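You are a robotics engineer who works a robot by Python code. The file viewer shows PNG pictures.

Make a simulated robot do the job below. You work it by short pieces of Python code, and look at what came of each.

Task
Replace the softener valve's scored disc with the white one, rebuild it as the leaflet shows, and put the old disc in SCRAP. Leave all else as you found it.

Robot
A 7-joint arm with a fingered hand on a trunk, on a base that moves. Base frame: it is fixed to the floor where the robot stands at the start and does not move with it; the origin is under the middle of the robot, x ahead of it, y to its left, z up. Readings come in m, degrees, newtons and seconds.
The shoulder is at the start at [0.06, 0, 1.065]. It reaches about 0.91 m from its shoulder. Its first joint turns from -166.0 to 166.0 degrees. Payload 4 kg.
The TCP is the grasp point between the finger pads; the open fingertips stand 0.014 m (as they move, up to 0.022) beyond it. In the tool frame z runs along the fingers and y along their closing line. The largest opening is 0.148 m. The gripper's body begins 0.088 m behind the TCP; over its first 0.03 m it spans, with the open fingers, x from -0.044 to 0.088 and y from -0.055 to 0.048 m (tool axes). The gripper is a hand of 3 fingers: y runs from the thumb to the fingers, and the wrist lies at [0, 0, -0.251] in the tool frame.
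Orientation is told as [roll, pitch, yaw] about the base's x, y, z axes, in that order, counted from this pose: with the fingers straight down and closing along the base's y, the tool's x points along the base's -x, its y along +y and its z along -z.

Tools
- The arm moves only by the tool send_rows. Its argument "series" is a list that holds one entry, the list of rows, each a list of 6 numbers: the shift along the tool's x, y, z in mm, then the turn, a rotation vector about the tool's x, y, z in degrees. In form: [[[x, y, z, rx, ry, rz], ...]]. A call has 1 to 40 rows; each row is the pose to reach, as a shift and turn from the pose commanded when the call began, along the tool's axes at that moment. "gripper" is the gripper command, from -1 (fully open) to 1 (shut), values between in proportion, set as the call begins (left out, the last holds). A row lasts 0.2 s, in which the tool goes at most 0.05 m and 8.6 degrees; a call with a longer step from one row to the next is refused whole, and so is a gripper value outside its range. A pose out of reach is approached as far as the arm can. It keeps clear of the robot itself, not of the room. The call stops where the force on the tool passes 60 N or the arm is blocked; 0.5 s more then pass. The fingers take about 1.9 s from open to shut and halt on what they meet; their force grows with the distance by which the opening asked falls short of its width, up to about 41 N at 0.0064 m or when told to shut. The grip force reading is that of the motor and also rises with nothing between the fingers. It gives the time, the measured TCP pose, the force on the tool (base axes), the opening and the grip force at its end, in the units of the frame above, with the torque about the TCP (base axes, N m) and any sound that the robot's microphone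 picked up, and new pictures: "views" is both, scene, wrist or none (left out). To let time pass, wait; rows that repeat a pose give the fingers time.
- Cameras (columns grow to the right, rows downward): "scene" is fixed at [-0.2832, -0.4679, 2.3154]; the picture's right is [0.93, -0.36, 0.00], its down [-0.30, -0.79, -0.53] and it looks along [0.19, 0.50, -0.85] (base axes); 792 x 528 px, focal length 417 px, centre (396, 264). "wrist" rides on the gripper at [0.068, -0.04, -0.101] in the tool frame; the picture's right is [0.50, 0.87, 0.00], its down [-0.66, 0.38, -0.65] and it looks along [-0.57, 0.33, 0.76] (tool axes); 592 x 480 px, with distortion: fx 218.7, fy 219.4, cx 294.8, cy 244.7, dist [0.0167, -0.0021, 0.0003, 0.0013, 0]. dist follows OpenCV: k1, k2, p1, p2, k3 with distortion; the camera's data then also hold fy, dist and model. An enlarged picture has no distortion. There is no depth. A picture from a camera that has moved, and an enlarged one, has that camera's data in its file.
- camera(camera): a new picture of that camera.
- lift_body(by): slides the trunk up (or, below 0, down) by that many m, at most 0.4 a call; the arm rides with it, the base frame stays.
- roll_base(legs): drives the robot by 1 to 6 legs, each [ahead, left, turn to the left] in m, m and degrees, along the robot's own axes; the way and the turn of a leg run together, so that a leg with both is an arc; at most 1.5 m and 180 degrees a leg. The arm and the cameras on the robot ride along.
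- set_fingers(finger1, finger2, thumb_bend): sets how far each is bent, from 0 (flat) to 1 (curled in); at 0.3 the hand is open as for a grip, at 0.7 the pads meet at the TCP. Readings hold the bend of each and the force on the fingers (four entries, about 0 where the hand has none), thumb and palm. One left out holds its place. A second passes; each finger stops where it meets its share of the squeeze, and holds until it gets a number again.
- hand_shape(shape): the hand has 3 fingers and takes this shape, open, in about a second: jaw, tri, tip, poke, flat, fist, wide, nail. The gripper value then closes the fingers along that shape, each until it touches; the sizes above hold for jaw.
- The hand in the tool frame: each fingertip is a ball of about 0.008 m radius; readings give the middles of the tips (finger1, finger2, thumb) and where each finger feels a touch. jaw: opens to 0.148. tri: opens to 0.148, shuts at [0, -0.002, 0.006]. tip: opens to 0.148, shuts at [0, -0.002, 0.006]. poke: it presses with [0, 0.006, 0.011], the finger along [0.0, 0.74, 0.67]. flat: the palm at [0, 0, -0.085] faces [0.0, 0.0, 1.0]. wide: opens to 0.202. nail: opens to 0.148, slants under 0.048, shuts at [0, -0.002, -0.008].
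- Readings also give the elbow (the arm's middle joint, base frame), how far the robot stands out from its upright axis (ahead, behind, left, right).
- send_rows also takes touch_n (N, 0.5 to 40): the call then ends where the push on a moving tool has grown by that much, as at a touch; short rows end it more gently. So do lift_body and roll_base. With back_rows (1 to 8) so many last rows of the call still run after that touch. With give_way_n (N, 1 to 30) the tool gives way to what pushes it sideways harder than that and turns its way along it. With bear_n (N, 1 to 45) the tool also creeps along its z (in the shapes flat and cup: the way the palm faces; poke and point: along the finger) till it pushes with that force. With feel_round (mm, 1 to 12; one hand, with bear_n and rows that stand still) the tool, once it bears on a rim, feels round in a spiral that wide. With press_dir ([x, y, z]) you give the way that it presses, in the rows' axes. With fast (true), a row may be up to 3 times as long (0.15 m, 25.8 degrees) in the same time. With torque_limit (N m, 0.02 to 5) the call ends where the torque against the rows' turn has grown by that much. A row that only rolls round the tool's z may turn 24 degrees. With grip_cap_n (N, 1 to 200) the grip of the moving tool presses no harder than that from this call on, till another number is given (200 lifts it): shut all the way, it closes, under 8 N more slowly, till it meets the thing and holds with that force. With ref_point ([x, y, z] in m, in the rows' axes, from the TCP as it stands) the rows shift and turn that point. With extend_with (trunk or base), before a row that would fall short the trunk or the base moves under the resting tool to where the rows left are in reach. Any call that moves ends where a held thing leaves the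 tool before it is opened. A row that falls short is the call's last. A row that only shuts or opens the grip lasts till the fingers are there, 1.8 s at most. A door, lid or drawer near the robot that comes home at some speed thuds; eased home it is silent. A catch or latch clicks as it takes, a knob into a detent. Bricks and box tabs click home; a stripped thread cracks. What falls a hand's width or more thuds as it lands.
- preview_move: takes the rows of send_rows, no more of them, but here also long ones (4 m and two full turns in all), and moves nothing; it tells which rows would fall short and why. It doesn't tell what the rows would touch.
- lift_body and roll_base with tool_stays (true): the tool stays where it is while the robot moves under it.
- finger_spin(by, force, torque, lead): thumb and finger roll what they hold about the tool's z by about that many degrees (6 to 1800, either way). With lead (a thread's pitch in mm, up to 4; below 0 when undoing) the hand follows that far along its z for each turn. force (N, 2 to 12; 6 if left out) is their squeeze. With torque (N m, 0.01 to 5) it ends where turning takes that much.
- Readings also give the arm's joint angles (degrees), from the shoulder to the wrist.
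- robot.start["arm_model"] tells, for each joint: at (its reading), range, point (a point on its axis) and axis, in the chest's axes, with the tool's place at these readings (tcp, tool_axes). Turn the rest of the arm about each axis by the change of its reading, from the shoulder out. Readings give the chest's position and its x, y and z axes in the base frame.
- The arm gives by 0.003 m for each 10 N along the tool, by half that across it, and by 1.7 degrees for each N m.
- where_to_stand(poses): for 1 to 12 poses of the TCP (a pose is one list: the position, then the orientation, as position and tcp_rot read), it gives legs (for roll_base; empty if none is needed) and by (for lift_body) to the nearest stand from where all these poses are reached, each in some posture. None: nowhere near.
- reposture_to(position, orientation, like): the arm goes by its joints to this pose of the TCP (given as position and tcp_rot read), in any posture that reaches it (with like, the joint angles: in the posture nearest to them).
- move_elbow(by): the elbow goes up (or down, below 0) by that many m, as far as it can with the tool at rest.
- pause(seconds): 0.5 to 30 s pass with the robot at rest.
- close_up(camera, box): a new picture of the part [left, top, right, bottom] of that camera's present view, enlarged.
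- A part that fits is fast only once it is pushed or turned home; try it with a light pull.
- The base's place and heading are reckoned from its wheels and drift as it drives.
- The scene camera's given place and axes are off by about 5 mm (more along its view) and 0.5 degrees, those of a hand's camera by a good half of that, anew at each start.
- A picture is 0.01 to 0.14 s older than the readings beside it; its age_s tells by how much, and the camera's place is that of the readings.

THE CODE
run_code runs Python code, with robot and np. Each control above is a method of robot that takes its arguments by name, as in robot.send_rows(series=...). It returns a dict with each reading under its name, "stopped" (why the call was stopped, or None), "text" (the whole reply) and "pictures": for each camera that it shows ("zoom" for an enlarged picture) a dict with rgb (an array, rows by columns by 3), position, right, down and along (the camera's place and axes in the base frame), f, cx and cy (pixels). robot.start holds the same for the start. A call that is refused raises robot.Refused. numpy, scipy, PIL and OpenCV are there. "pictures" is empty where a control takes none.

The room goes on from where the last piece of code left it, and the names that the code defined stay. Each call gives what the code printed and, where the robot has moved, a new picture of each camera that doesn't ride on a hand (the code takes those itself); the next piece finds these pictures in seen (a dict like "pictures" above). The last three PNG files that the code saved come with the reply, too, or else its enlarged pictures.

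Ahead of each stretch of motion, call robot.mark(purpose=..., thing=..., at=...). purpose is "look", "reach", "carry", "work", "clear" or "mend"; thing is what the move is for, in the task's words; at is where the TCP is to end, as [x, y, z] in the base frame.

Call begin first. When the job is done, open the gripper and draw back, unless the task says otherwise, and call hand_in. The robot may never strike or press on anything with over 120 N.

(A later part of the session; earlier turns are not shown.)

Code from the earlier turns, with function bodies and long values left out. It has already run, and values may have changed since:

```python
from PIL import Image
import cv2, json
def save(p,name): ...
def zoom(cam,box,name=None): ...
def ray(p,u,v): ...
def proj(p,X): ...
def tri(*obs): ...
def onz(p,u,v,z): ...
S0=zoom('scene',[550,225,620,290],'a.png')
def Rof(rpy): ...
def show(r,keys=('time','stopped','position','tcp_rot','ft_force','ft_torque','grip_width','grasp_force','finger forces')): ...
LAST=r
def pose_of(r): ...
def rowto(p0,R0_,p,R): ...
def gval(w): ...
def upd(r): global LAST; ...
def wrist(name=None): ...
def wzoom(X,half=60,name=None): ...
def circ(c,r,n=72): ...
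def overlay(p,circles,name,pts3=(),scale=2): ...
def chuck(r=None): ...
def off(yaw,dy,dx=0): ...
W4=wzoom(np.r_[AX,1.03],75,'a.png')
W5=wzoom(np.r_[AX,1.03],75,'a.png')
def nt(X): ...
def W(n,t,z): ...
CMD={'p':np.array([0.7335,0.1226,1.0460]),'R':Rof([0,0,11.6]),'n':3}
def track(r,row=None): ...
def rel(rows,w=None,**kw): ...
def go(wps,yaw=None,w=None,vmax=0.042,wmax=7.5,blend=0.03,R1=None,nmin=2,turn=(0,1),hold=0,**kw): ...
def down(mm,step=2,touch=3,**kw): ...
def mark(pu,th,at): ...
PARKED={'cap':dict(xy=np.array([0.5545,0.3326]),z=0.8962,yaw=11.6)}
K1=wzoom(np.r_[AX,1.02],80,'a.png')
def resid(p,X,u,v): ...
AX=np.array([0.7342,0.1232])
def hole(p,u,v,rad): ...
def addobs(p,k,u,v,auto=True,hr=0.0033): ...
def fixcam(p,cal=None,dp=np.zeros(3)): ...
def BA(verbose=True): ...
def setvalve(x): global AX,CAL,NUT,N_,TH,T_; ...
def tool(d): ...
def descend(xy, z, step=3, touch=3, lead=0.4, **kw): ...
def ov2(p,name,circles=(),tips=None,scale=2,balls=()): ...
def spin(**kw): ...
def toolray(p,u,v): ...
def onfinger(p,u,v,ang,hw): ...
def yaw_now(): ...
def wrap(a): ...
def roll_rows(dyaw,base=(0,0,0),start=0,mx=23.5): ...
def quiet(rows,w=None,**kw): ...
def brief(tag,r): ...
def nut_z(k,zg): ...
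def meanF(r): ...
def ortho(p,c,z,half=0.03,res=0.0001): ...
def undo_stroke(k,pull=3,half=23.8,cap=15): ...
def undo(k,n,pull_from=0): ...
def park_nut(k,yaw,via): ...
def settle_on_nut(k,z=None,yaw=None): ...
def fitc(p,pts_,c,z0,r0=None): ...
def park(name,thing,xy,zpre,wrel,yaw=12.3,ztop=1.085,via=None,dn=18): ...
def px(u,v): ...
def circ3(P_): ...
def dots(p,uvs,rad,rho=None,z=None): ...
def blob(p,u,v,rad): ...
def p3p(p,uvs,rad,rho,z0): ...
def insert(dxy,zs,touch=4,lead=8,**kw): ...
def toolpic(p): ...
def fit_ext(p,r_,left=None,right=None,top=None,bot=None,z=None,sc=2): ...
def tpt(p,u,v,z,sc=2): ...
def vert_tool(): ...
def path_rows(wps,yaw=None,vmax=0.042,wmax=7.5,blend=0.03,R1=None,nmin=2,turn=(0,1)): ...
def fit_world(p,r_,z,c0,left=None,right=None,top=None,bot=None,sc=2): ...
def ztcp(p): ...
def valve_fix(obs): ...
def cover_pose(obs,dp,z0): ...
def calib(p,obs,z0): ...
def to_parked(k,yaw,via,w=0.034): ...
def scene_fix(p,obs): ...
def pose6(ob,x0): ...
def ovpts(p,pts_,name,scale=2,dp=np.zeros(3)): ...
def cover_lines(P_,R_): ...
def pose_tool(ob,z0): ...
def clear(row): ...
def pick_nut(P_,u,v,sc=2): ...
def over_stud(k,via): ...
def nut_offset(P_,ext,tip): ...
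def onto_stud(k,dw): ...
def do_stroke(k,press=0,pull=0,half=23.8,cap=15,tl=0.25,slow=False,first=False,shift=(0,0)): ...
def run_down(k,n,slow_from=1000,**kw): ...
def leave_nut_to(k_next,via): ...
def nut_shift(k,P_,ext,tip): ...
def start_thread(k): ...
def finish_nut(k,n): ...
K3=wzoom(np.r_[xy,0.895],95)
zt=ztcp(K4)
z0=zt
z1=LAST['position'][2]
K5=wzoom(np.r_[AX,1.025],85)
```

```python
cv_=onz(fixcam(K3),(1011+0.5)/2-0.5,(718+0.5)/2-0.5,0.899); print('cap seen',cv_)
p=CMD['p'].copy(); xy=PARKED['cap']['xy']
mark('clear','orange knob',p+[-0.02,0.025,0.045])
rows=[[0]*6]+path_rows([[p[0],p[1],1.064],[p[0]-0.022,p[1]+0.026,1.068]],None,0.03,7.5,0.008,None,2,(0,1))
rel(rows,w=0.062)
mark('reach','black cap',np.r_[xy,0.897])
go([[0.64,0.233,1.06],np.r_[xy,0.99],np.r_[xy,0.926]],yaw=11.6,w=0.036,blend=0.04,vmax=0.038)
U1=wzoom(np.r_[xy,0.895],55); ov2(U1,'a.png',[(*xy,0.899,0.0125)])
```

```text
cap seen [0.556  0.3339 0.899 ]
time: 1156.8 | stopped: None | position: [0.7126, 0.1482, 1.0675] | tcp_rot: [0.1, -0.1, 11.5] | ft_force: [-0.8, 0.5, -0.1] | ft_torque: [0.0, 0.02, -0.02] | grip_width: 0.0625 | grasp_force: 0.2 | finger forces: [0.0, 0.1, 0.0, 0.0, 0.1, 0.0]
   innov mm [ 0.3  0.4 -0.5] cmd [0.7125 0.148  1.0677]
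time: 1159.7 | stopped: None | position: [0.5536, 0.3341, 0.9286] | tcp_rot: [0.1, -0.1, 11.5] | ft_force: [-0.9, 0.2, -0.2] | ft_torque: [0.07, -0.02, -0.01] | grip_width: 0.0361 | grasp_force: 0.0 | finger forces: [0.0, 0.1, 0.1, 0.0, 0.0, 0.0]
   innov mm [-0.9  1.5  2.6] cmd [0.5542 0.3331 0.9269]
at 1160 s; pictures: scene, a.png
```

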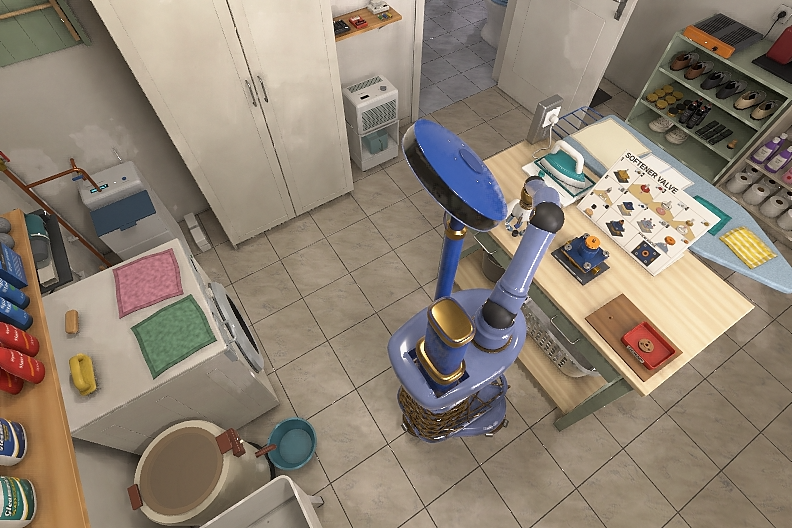

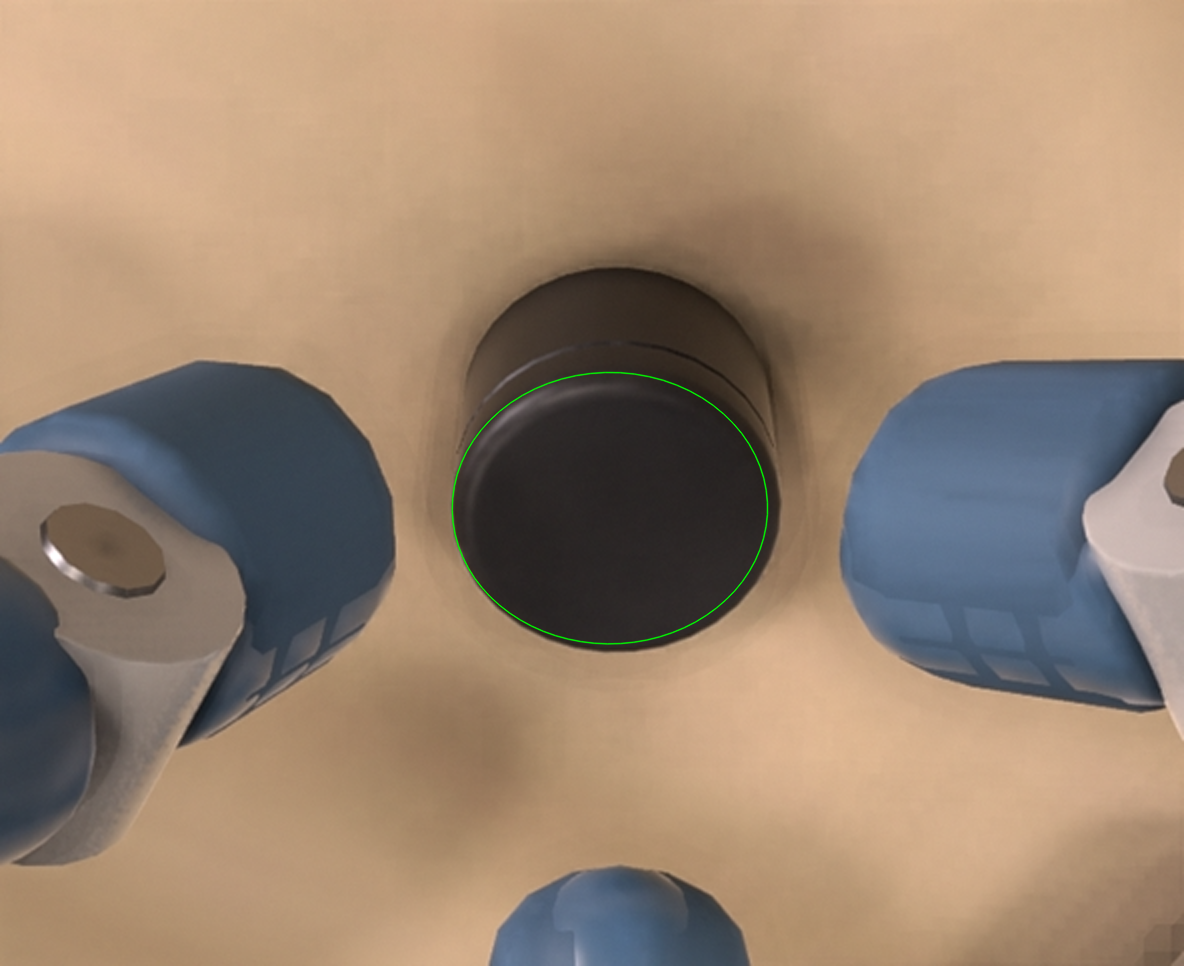

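```python
zt=ztcp(U1); print(zt)
c1=fit_ext(U1,0.0129,453,780,None,652); c2=fit_ext(U1,0.0129,453,780,None,652,z=zt-0.8985); c3=fit_ext(U1,0.0129,465,772,267,None,z=zt-0.882)
cc=(c2+c3)/2
dx,dy=cc[:2]*1000-[0.2,0.4]; dz=(zt-0.8988)*1000; print(dx,dy,dz)
rel([[dx*s,dy*s,dz*f_,0,0,0] for s,f_ in ((0.5,0.2),(1,0.5),(1,0.78),(1,0.94),(1,1))])
rel([[0]*6]*3,gripper=1,grip_cap_n=26); chuck(); print(LAST.get('touch'))
if 0.018<LAST['grip_width']<0.027:
    mark('carry','black cap',np.r_[AX,1.041]); p=CMD['p'].copy()
    go([[p[0],p[1],0.99],[0.63,0.245,1.075],np.r_[AX,1.09],np.r_[AX,1.081]],blend=0.04,vmax=0.036,hold=1)
    chuck(); U2=wzoom(np.r_[AX,1.06],55); ov2(U2,'a.png',[(*AX,1.0374,0.003),(*AX,1.0245,0.0055)])
```

```text
0.9279486707759946
tool mm [-0.8 -0.1 28.7] res [ 0. -0. -0.  0.  0.]
tool mm [-1.3  0.2 29.4] res [ 0.9 -0.9 -0.1  0.   0. ]
tool mm [-0.5 -0.  45.9] res [ 2.8 -2.8 -0.3  0.   0. ]
-1.0746036450396925 -0.32262774168345143 29.14867077599459
time: 1161.0 | stopped: None | position: [0.5542, 0.3325, 0.8974] | tcp_rot: [0.1, 0.0, 11.4] | ft_force: [-1.0, 0.2, 0.9] | ft_torque: [0.04, -0.03, -0.02] | grip_width: 0.0361 | grasp_force: 0.0 | finger forces: [0.0, 0.1, 0.0, 0.0, 0.0, 0.0]
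   innov mm [-1.1 -0.5 -0.3] cmd [0.555  0.3329 0.8976]
time: 1162.9 | stopped: None | position: [0.5544, 0.3326, 0.8976] | tcp_rot: [0.1, -0.1, 11.5] | ft_force: [-0.5, 0.7, 0.6] | ft_torque: [-0.03, 0.04, 0.01] | grip_width: 0.0238 | grasp_force: 18.7 | finger forces: [19.3, 18.3, 0.0, 0.0, 18.7, 0.0]
   >> mean force: [0.03, -0.06, 0.17]
   innov mm [-0.6 -0.3 -0. ] cmd [0.5548 0.3328 0.8976]
chuck tool [ 0.0007 -0.0002  0.0045] dia 0.0192 world [0.5537 0.3322 0.8931] tips [[0.0144, 0.0109, 0.0041], [-0.015, 0.0077, 0.0049], [-0.0004, -0.0178, 0.0046]]
[[0.0102, 0.0072, 0.005], [-0.011, 0.0054, 0.0059], [0.001, -0.0131, 0.0038]]
time: 1166.6 | stopped: None | position: [0.7345, 0.1225, 1.0814] | tcp_rot: [-0.1, 0.0, 11.4] | ft_force: [0.2, 0.1, 0.2] | ft_torque: [-0.02, 0.01, -0.02] | grip_width: 0.0237 | grasp_force: 26.3 | finger forces: [25.2, 21.7, 0.0, 0.0, 24.2, 0.0]
   innov mm [ 0.4 -1.2  0.4] cmd [0.7342 0.1233 1.0811]
chuck tool [ 0.001  -0.0005  0.0046] dia 0.0188 world [0.7336 0.1218 1.0768] tips [[0.0157, 0.0089, 0.0049], [-0.0143, 0.0078, 0.0042], [-0.0004, -0.0178, 0.0046]]
at 1167 s; pictures: scene, a.png
```

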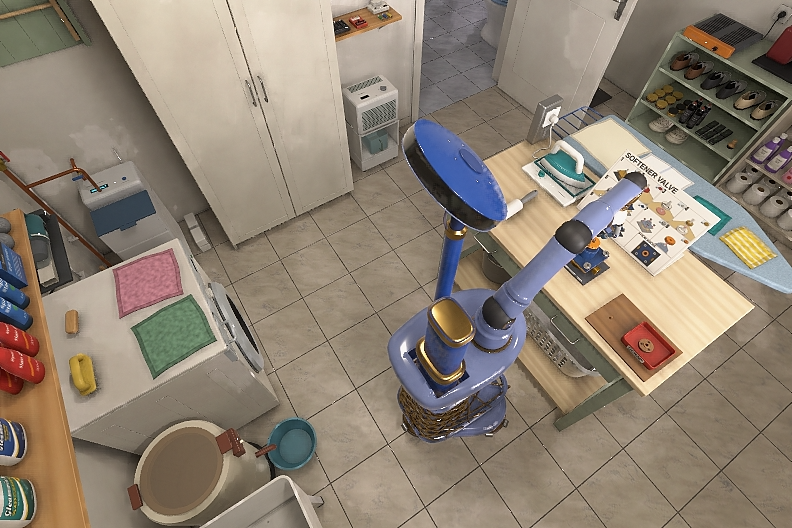

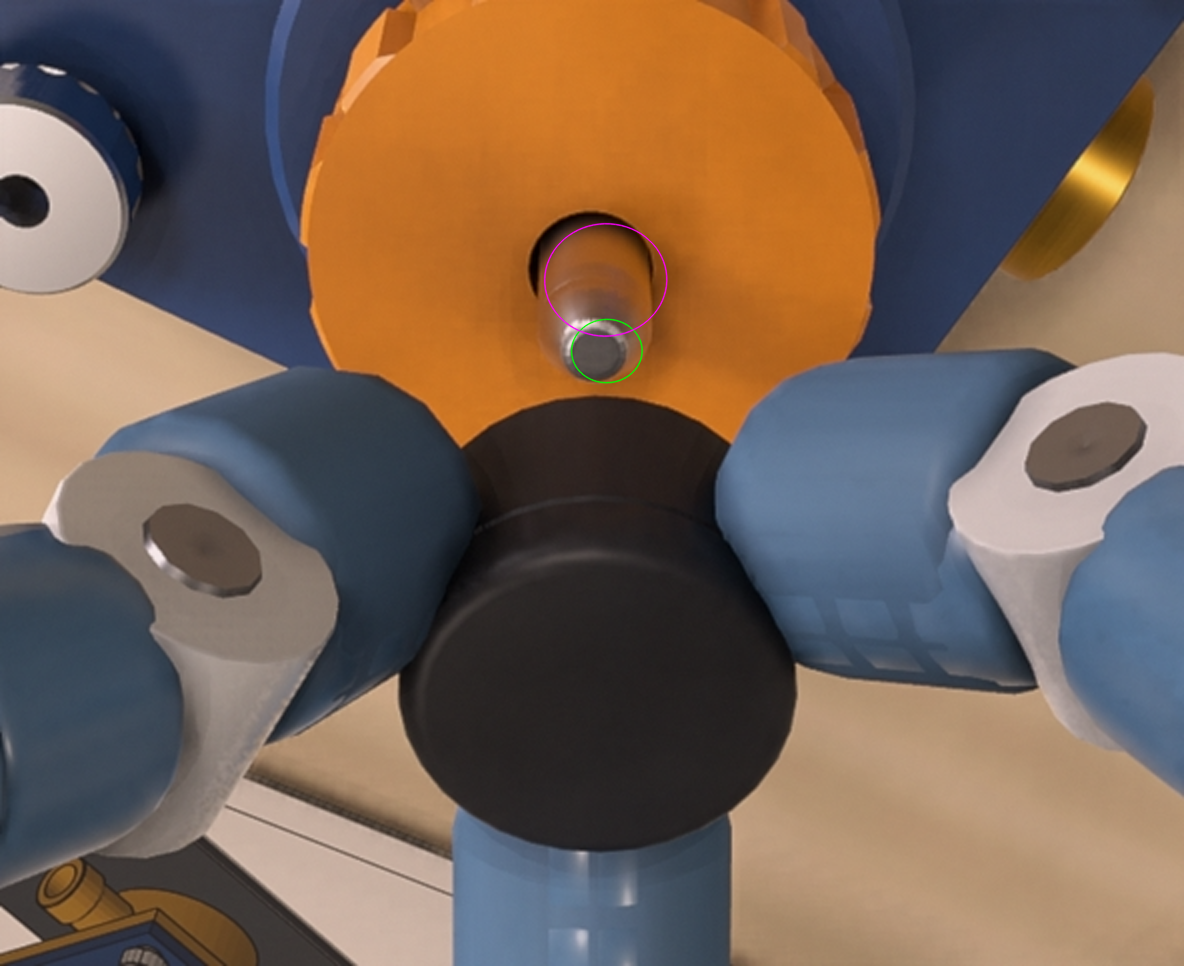

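```python
zt=ztcp(U2); print(zt)
c1=fit_ext(U2,0.0129,399,797,None,851)
c3=fit_ext(U2,0.0129,None,None,396,None,z=c1[2]+0.0167)
st=tpt(U2,597,355,zt-1.0374); print('stem',st*1000)
vt=vert_tool(); cb=c1+[0,0,0.0167]; d=st-vt*(st[2]-cb[2])/vt[2]-cb; dw=CMD['R']@d; print('shift',dw*1000,'gap',(st[2]-cb[2])*1000)
print('by place',(AX-(CMD['p']+CMD['R']@c1)[:2])*1000)
# check bottom rim
q=toolpic(U2)
for h in (0.016,0.017,0.018):
    uv=(proj(q,circ(c1+[0,0,h],0.0129,180))+0.5)*2-0.5; i=uv[:,1].argmin(); print(h,uv[i])
```

```text
1.0815997154522479
tool mm [ 1.3 -0.8 -5. ] res [0. 0. 0. 0. 0.]
tool mm [ 1.6 -0.9 11.7] res [-0.  0.  0.]
stem [-0.0215  0.205  44.1997]
shift [1.074  1.2564 0.001 ] gap 32.46890734825144
by place [0.963  1.3862]
0.016 [597.2822 406.1047]
0.017 [597.197  398.4555]
0.018 [597.1129 390.8953]
at 1167 s; pictures: none, as the robot has not moved
```

```python
z0=zt
r=insert([0.00105,0.0012],[5,10,15,20,25,29,32,34.5,37,39,40.5,42,43.5,45,46.5,48],touch=5,lead=18)
print('down',(z0-LAST['position'][2])*1000); chuck()
U3=wzoom(np.r_[AX,1.03],60); ov2(U3,'a.png',[(*AX,1.0245,0.0129),(*AX,1.0418,0.0129)])
zoom('scene',[570,225,615,265],'b.png')
```

```text
time: 1170.1 | stopped: stopped in row 15: the force on the tool changed by as much as was asked; the commanded pose now lies on the row's line, as far along as the tool got | position: [0.735, 0.1248, 1.0374] | tcp_rot: [-0.2, 0.0, 11.4] | ft_force: [0.1, -0.9, 1.2] | ft_torque: [-0.02, 0.03, -0.01] | grip_width: 0.0234 | grasp_force: 25.6 | finger forces: [25.0, 21.1, 0.0, 0.1, 24.9, 0.0]
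   >> stopped in row 15: the force on the tool changed by as much as was asked; the commanded pose now lies on the row's line, as far along as the tool got
down 44.199715452247766
chuck tool [ 0.0013 -0.0006  0.0047] dia 0.0185 world [0.7338 0.1239 1.0327] tips [[0.0157, 0.0089, 0.0049], [-0.0142, 0.0068, 0.0047], [-0.0004, -0.0178, 0.0046]]
at 1170 s; pictures: scene, a.png, b.png
```

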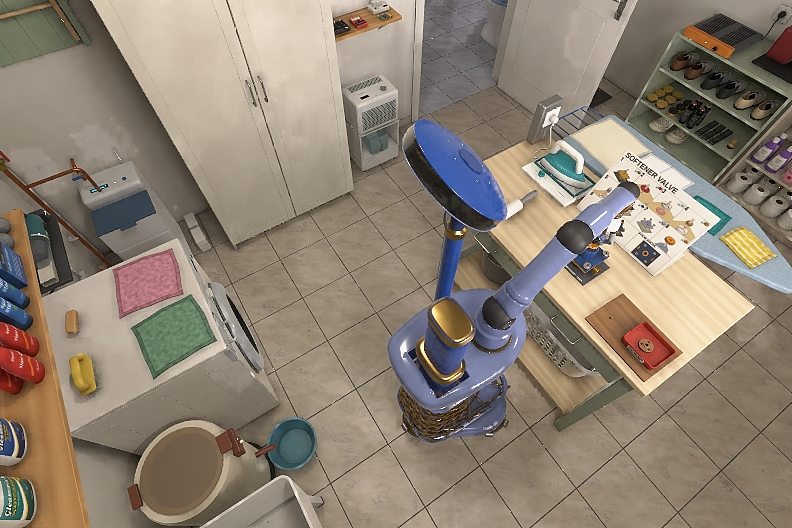

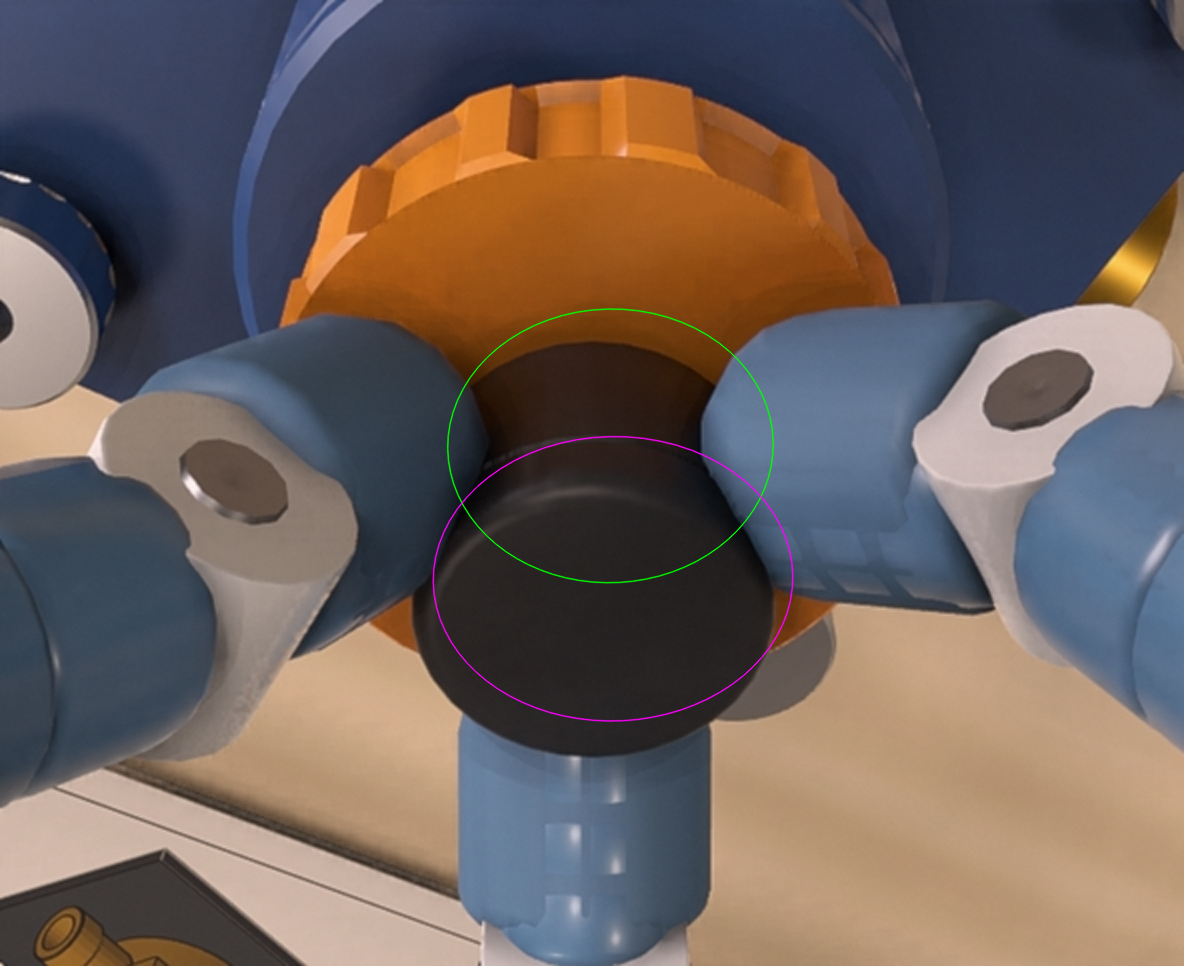

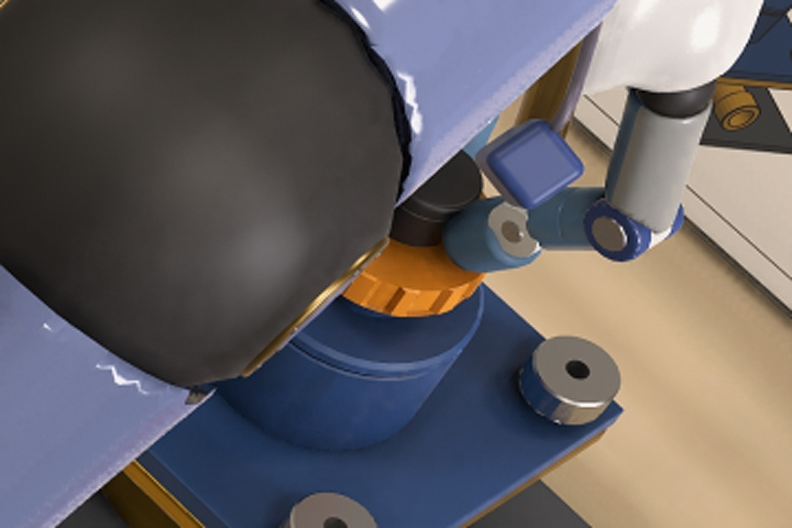

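```python
for n in ('W3','W3f','W4','W5','Wc'):
    q=globals()[n]
    print(n, q.get('tcp',[None])[0] if isinstance(q,dict) else q, q.get('f') if isinstance(q,dict) else '')
print(LAST.get('touch'))
ov2(W5,'a.png',[(*AX,1.0245,0.0129),(*AX,1.0418,0.0129),(*AX,1.0245,0.0255)]); ov2(W4,'b.png',[(*AX,1.0245,0.0129),(*AX,1.0418,0.0129),(*AX,1.0245,0.0255)])
ov2(U3,'c.png',[(*AX,1.0245,0.0129),(*AX,1.0418,0.0129),(*AX,1.0245,0.0255)])
```

```text
W3 [0.7318 0.1256 1.0402] 702.1
W3f [0.7318 0.1256 1.0402] 218.7
W4 [0.733  0.1228 1.0408] 702.1
W5 [0.734  0.1229 1.0462] 702.1
Wc [0.568  0.2593 0.8966] 585.5
[[0.0126, 0.0052, 0.0054], [-0.0096, 0.0051, 0.004], [0.0011, -0.0133, 0.0036]]
at 1170 s; pictures: a.png, b.png, c.png
```

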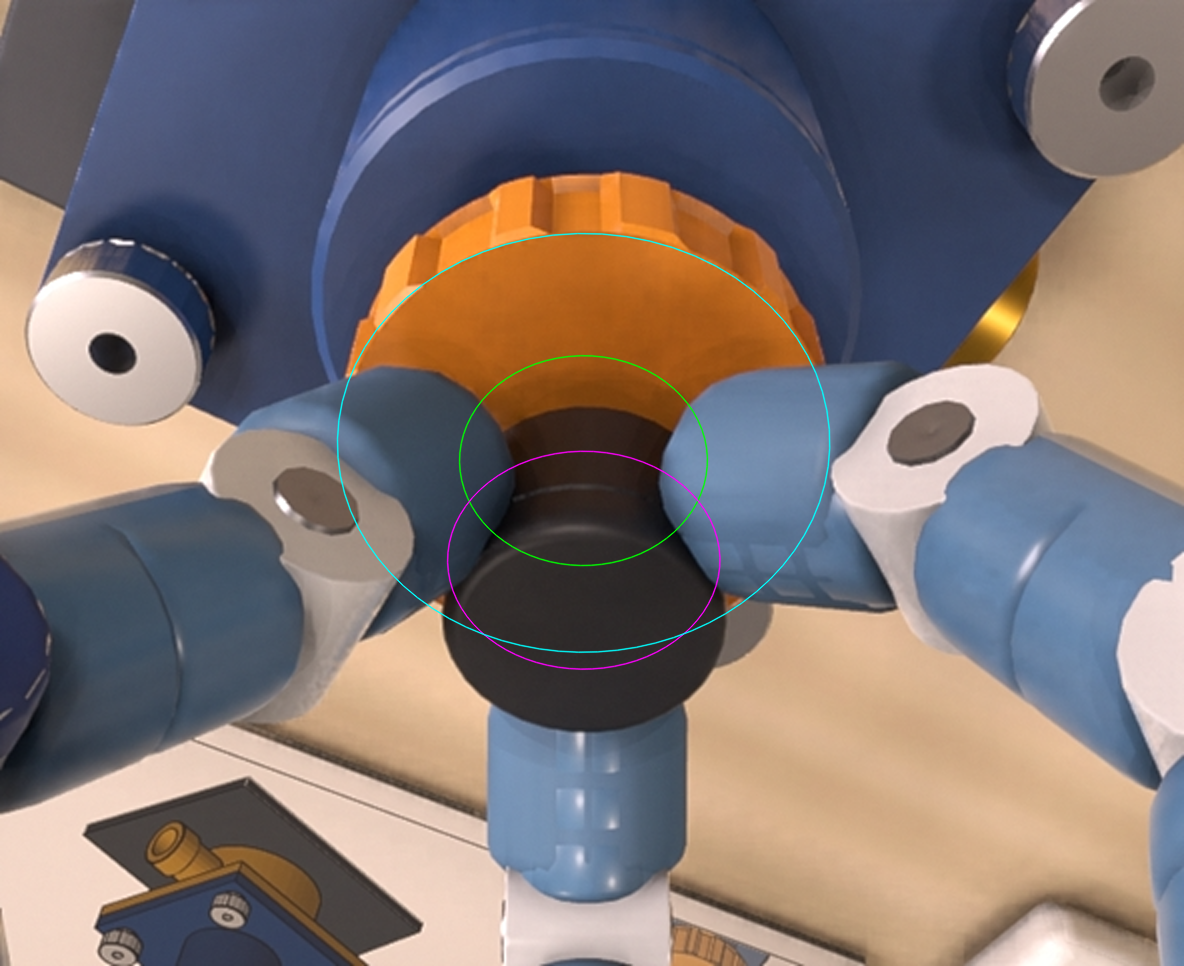

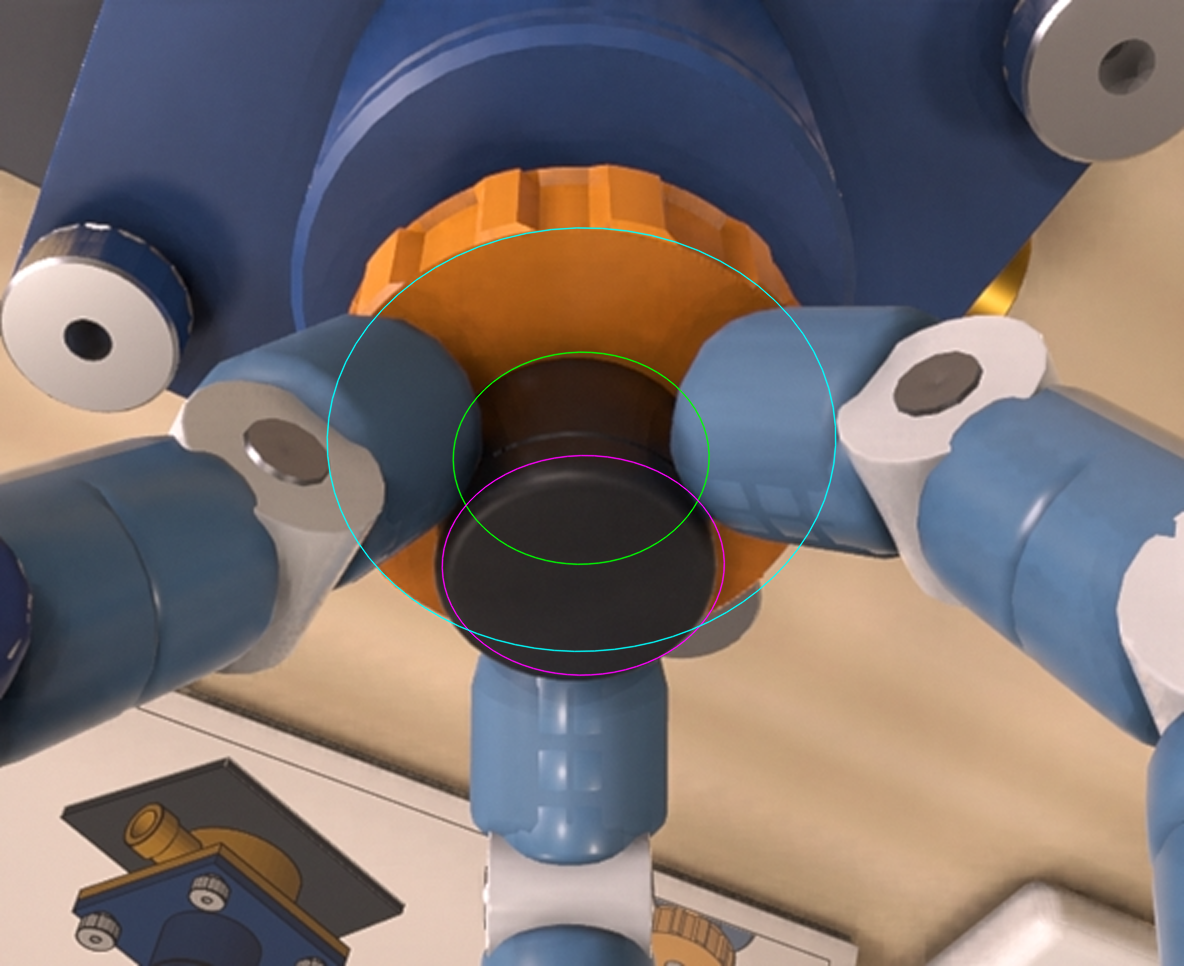

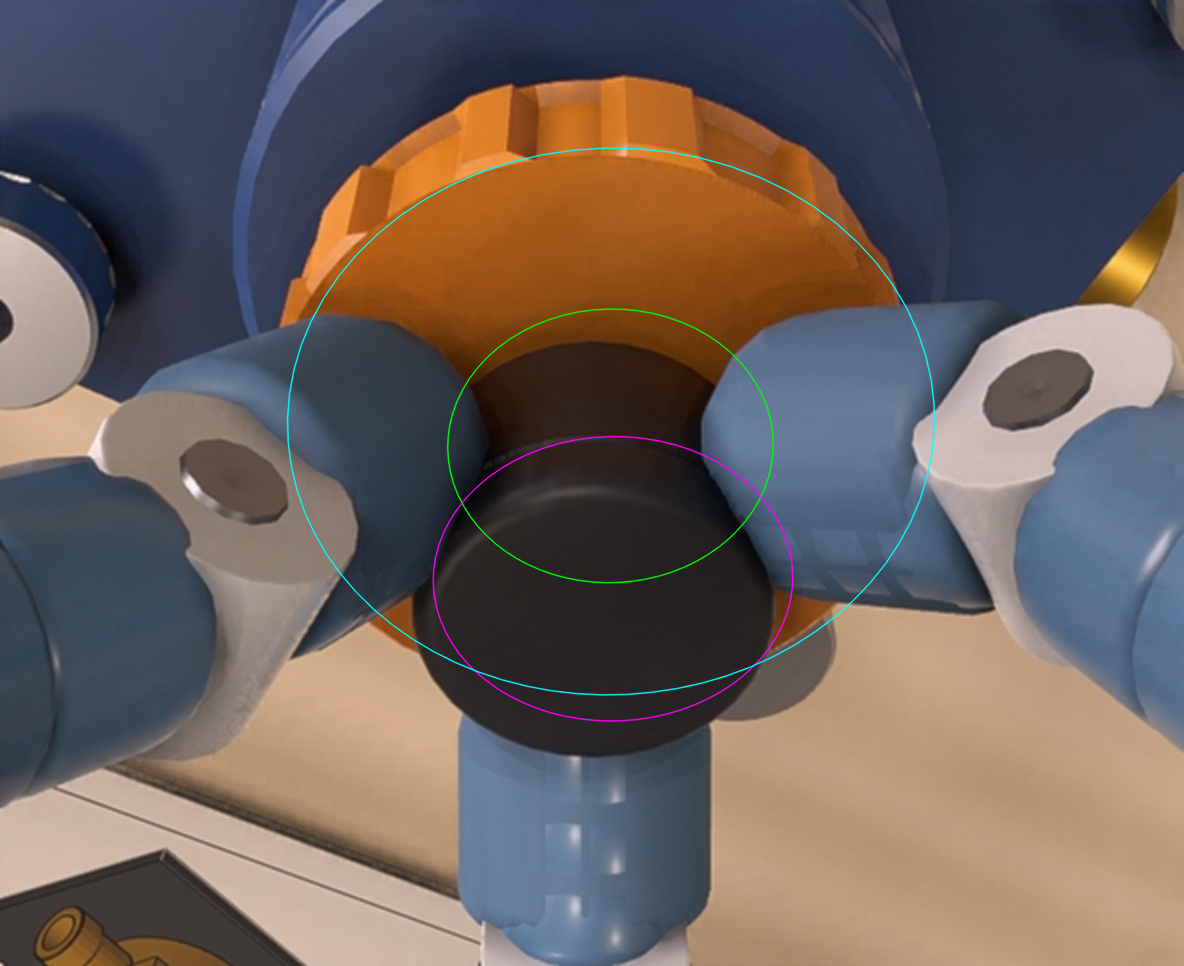

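```python
mark('work','black cap',np.r_[AX,1.0355])
z1=LAST['position'][2]
r=rel([[0,0,z,0,0,0] for z in (1.2,2.4,3.4,4.4,5.4,6.4,7.4,8.2)],touch_n=16)
print(r['text']); print('down',(z1-LAST['position'][2])*1000)
U4=wzoom(np.r_[AX,1.03],60); ov2(U4,'a.png',[(*AX,1.0245,0.0129),(*AX,1.0418,0.0129),(*AX,1.0245,0.0255)])
```

```text
time: 1172.2 | stopped: None | position: [0.7356, 0.1248, 1.0369] | tcp_rot: [-0.1, -0.3, 11.5] | ft_force: [1.0, 0.4, 15.4] | ft_torque: [-0.02, 0.03, 0.0] | grip_width: 0.0245 | grasp_force: 26.3 | finger forces: [26.6, 21.7, 0.0, 0.0, 27.1, 0.1]
   >> heard: snap
   innov mm [0.6 0.  7.7] cmd [0.735  0.1248 1.0292]
time: 1172.2
position: [0.7356, 0.1248, 1.0369]
tcp_rot: [-0.1, -0.3, 11.5]
ft_force: [1.0, 0.4, 15.4]
ft_torque: [-0.02, 0.03, 0.0]
grip_width: 0.0245
grasp_force: 26.3
shape: tip
bend: [0.66, 0.66, 0.63]
finger forces: [26.6, 21.7, 0.0, 0.0, 27.1, 0.1]
fingertips: [[0.0157, 0.0089, 0.0049], [-0.0141, 0.0082, 0.0042], [0.0005, -0.0165, 0.0038]]
touch: [[0.012, 0.0066, 0.005], [-0.0099, 0.0052, 0.005], [0.0013, -0.0136, 0.0041]]
joint angles: [3.9, 28.8, 14.4, 78.5, -7.3, 73.4, -78.9]
elbow: [0.4357, 0.0072, 1.3448]
joints allow a turn about the tool's z of: [290.0, -120.0]
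trunk travel left (down, up): [-0.5, 0.09]
robot x, y, heading: [0.1914, -0.0399, 11.5]
stands out: [0.625, 0.344, 0.319, 0.302]
chest position: [0.1871, -0.0404, 1.0652]
chest axes: [[0.9794, 0.2018, 0.0008], [-0.2018, 0.9794, 0.0], [-0.0008, -0.0002, 1.0]]
heard: snap
down 0.500000000000167
at 1172 s; pictures: scene, a.png
```

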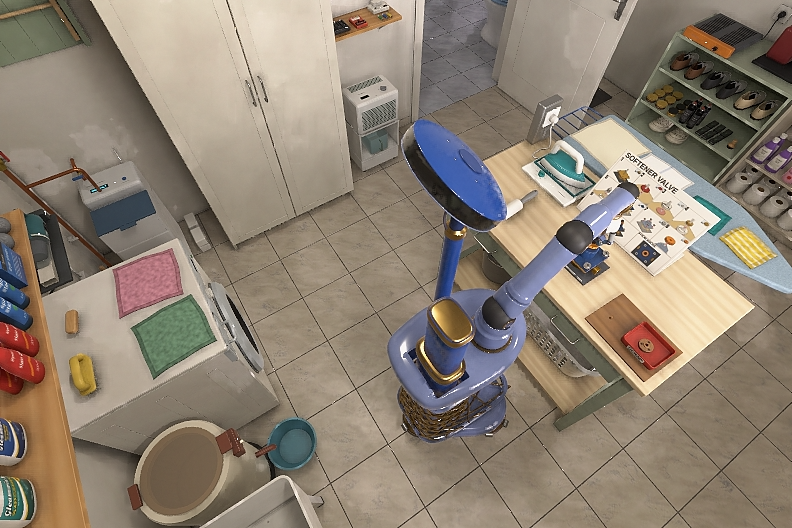

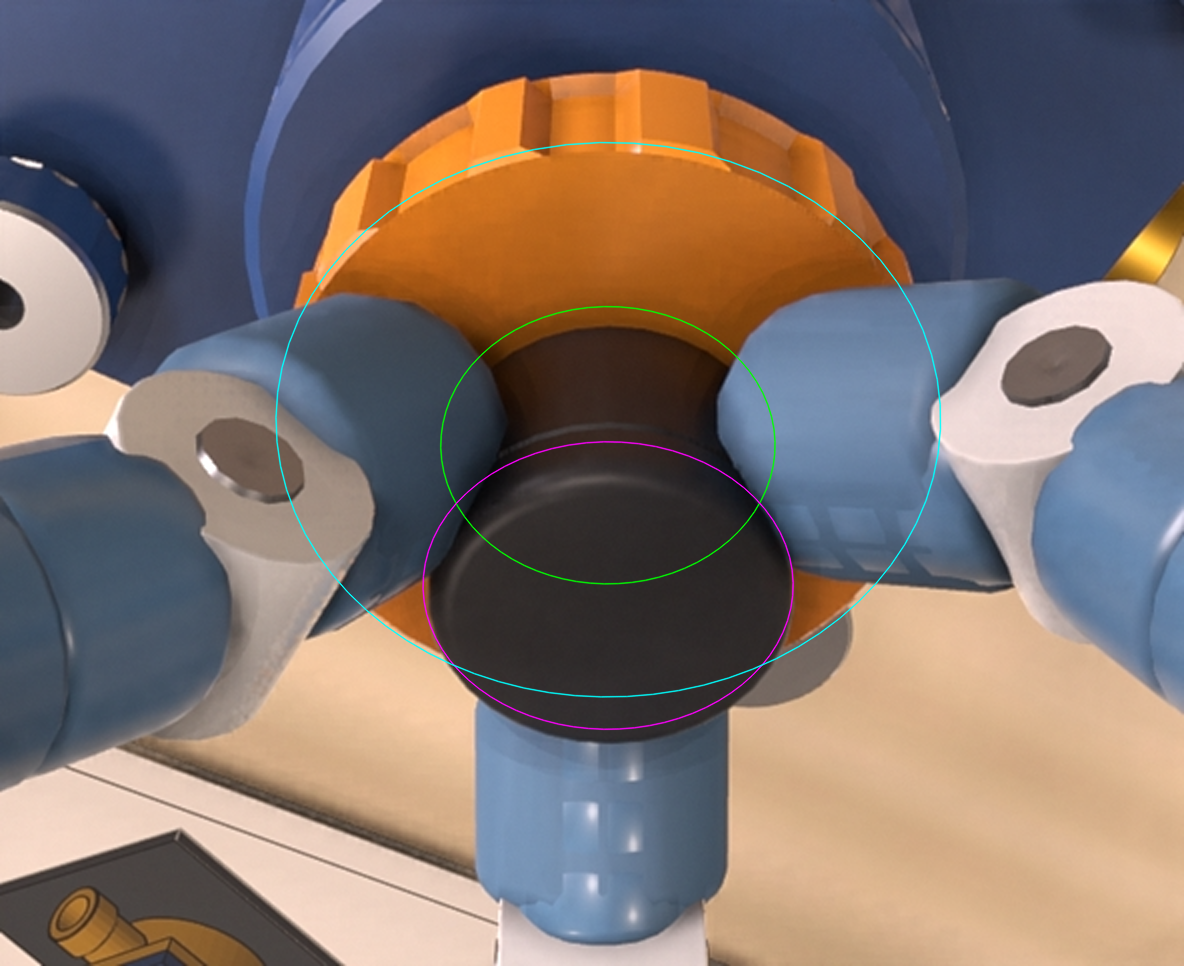

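```python
mark('work','black cap',np.r_[AX,1.0368])
r=rel([[0,0,-3,0,0,0],[0,0,-5.5,0,0,0]]+[[0,0,-6.6,0,0,0]]*3)
if r['ft_force'][2]>-2.2:
    d=min(1.8,(r['ft_force'][2]+3.2)/2.6)
    r=rel([[0,0,-d,0,0,0]]*3)
U5=wzoom(np.r_[AX,1.03],60); ov2(U5,'a.png',[(*AX,1.0245,0.0129),(*AX,1.0418,0.0129),(*AX,1.0245,0.0255)])
```

```text
time: 1173.7 | stopped: None | position: [0.7358, 0.1243, 1.0376] | tcp_rot: [0.0, 0.0, 11.5] | ft_force: [-0.5, -0.6, -1.4] | ft_torque: [-0.03, 0.0, 0.02] | grip_width: 0.0245 | grasp_force: 26.0 | finger forces: [26.3, 20.5, 0.0, 0.0, 26.0, 0.1]
   >> mean force: [-0.35, -0.58, -1.33]
   innov mm [ 0.8 -0.5  1.8] cmd [0.7354 0.1245 1.0367]
time: 1174.8 | stopped: None | position: [0.7358, 0.1244, 1.0376] | tcp_rot: [0.0, -0.1, 11.5] | ft_force: [-0.4, -0.6, -1.0] | ft_torque: [0.03, 0.01, 0.01] | grip_width: 0.0245 | grasp_force: 26.3 | finger forces: [26.1, 20.0, 0.0, 0.1, 25.5, 0.0]
   >> mean force: [-0.58, -0.77, -1.85]
   innov mm [ 0.4 -0.1  0.2] cmd [0.7355 0.1245 1.0375]
at 1175 s; pictures: scene, a.png
```

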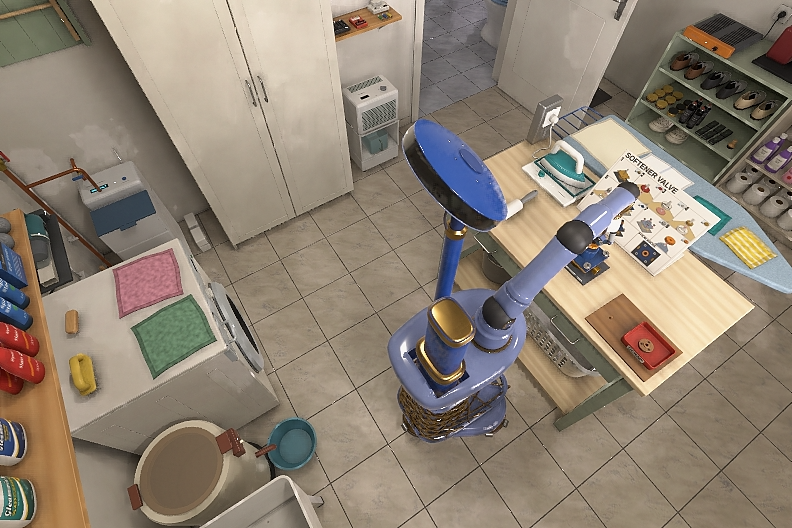

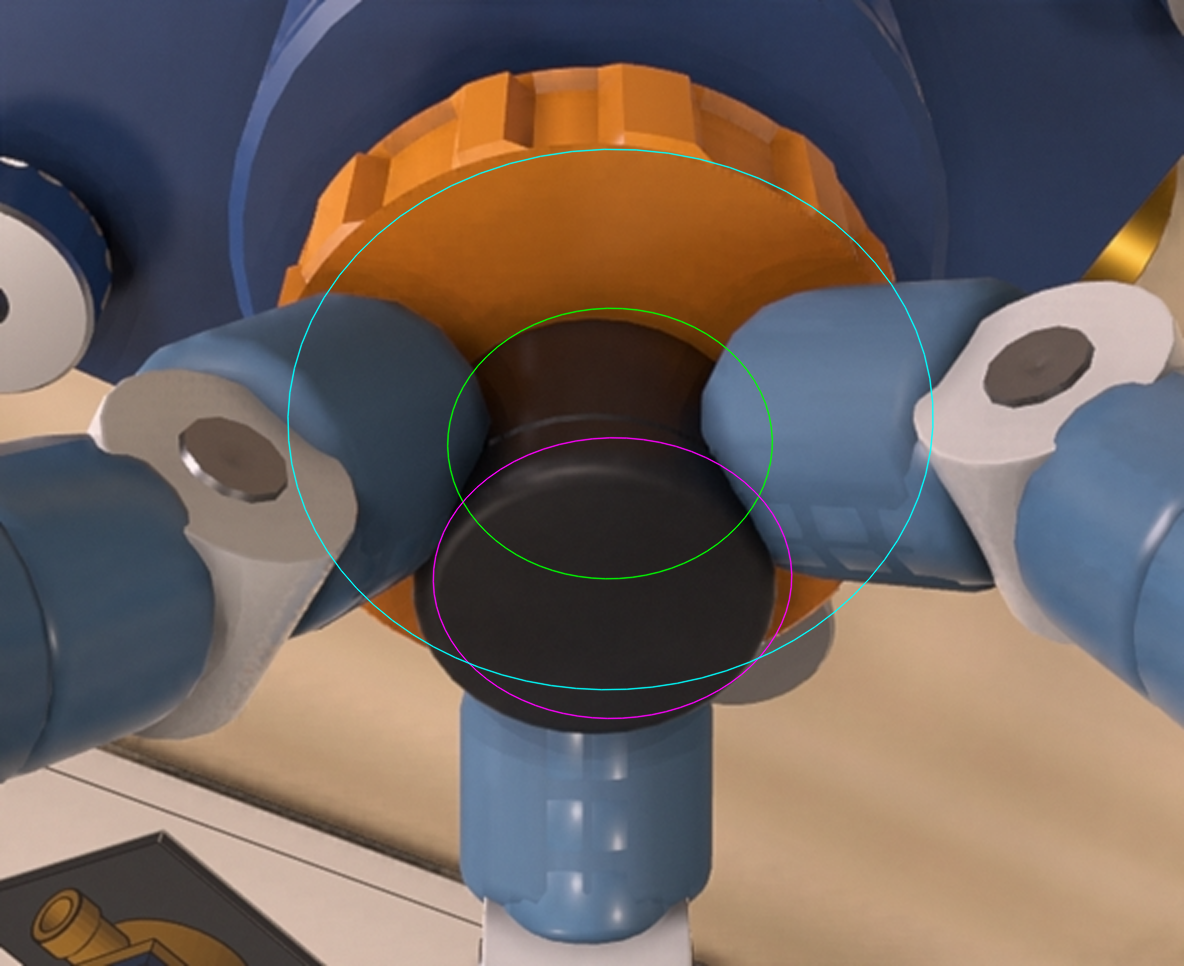

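```python
p=CMD['p'].copy(); end=np.array([0.57,0.22,1.19])
mark('clear','black cap',end)
rows=[[0]*6]+path_rows([[p[0],p[1],1.085]],None,0.025,7.5,0.008,None,2,(0,1))
rel(rows,w=0.036)
go([[0.70,0.145,1.15],end],blend=0.05,vmax=0.04,gripper=-1,grip_cap_n=200)
SF=zoom('scene',[550,225,620,290],'a.png')
print(S0.keys(), S0['rgb'].shape, S0['f'])
Image.fromarray(S0['rgb'].astype(np.uint8)).save('b.png')
F_=wrist('c.png')
```

```text
time: 1176.7 | stopped: None | position: [0.7363, 0.1247, 1.085] | tcp_rot: [0.0, -0.1, 11.5] | ft_force: [0.3, -0.6, 0.1] | ft_torque: [0.01, 0.0, -0.04] | grip_width: 0.0348 | grasp_force: 0.0 | finger forces: [0.1, 0.1, 0.0, 0.1, 0.0, 0.1]
   innov mm [0.8 0.2 0. ] cmd [0.7358 0.1246 1.085 ]
time: 1178.8 | stopped: None | position: [0.5688, 0.2223, 1.1902] | tcp_rot: [-0.1, -0.1, 11.5] | ft_force: [-0.1, -0.1, -0.1] | ft_torque: [0.03, 0.01, -0.02] | grip_width: 0.1474 | grasp_force: 0.0 | finger forces: [0.0, 0.1, 0.0, 0.0, 0.0, 0.0]
   innov mm [-1.2  2.3  0.2] cmd [0.5696 0.2207 1.1901]
dict_keys(['position', 'right', 'down', 'along', 'f', 'cx', 'cy', 'age_s', 'rgb']) (528, 792, 3) 3386.3
at 1179 s; pictures: scene, a.png, b.png, c.png
```

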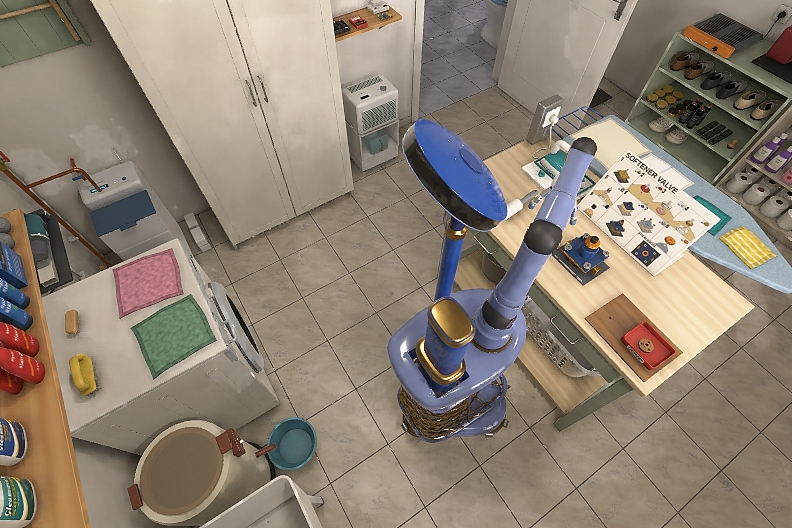

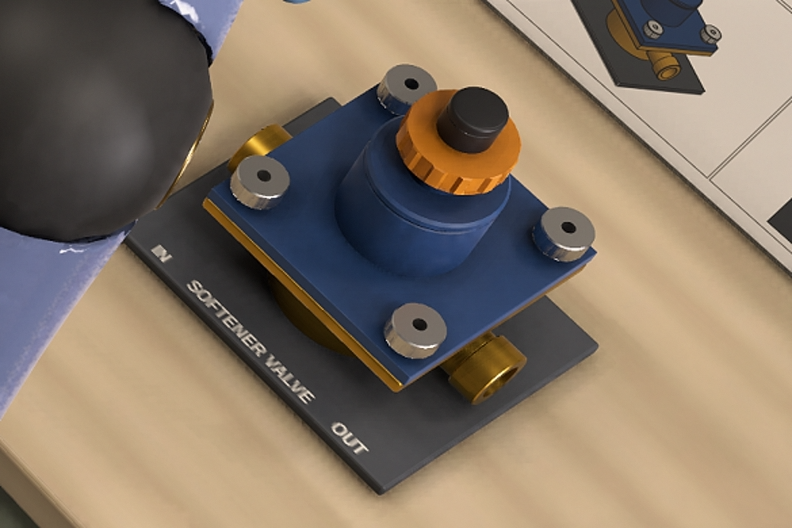

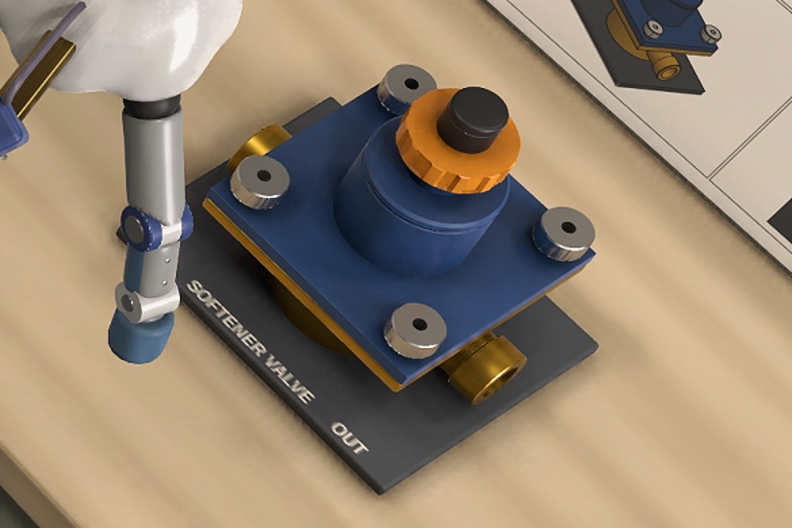

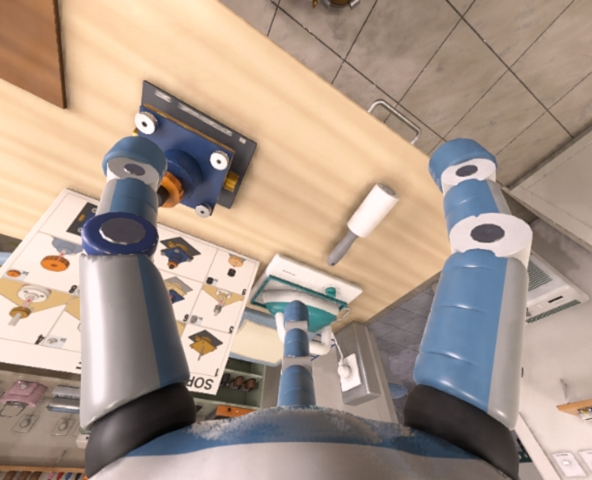

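```python
g=lambda p:cv2.cvtColor(p['rgb'].astype(np.uint8),cv2.COLOR_RGB2GRAY).astype(np.float32)
A,B=g(S0),g(SF)
for n,(u,v,h) in dict(in_near=(261,178,24),in_far=(408,82,17),out_far=(567,229,24),out_near=(417,327,24),cap=(474,112,30),base=(490,370,30)).items():
    T=A[v-h:v+h,u-h:u+h]; R_=cv2.matchTemplate(B[v-h-5:v+h+5,u-h-5:u+h+5],T,cv2.TM_CCOEFF_NORMED); j,i=np.unravel_index(R_.argmax(),R_.shape)
    sp=lambda a,b,c:(a-c)/(2*(a-2*b+c))
    print(n,round(i-5+sp(*R_[j,i-1:i+2]),2),round(j-5+sp(*R_[j-1:j+2,i]),2),round(float(R_.max()),3),'px (about 1.3 px per mm of height)')
now=robot.camera(camera='scene')['pictures']['scene']['rgb'].astype(np.uint8); st_=robot.start['pictures']['scene']['rgb'].astype(np.uint8)
df=np.abs(cv2.GaussianBlur(now,(3,3),0).astype(int)-cv2.GaussianBlur(st_,(3,3),0).astype(int)).max(2)
Image.fromarray(np.vstack([st_,np.repeat(np.clip(df*4,0,255).astype(np.uint8)[...,None],3,2)])).save('a.png')
zoom('scene',[580,290,700,385],'b.png')
```

```text
in_near 0.15 0.14 0.965 px (about 1.3 px per mm of height)
in_far -0.03 0.09 0.992 px (about 1.3 px per mm of height)
out_far 0.1 -0.07 0.977 px (about 1.3 px per mm of height)
out_near 0.0 0.07 0.988 px (about 1.3 px per mm of height)
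cap 0.04 0.05 0.992 px (about 1.3 px per mm of height)
base 0.07 0.06 0.978 px (about 1.3 px per mm of height)
at 1179 s; pictures: a.png, b.png
```

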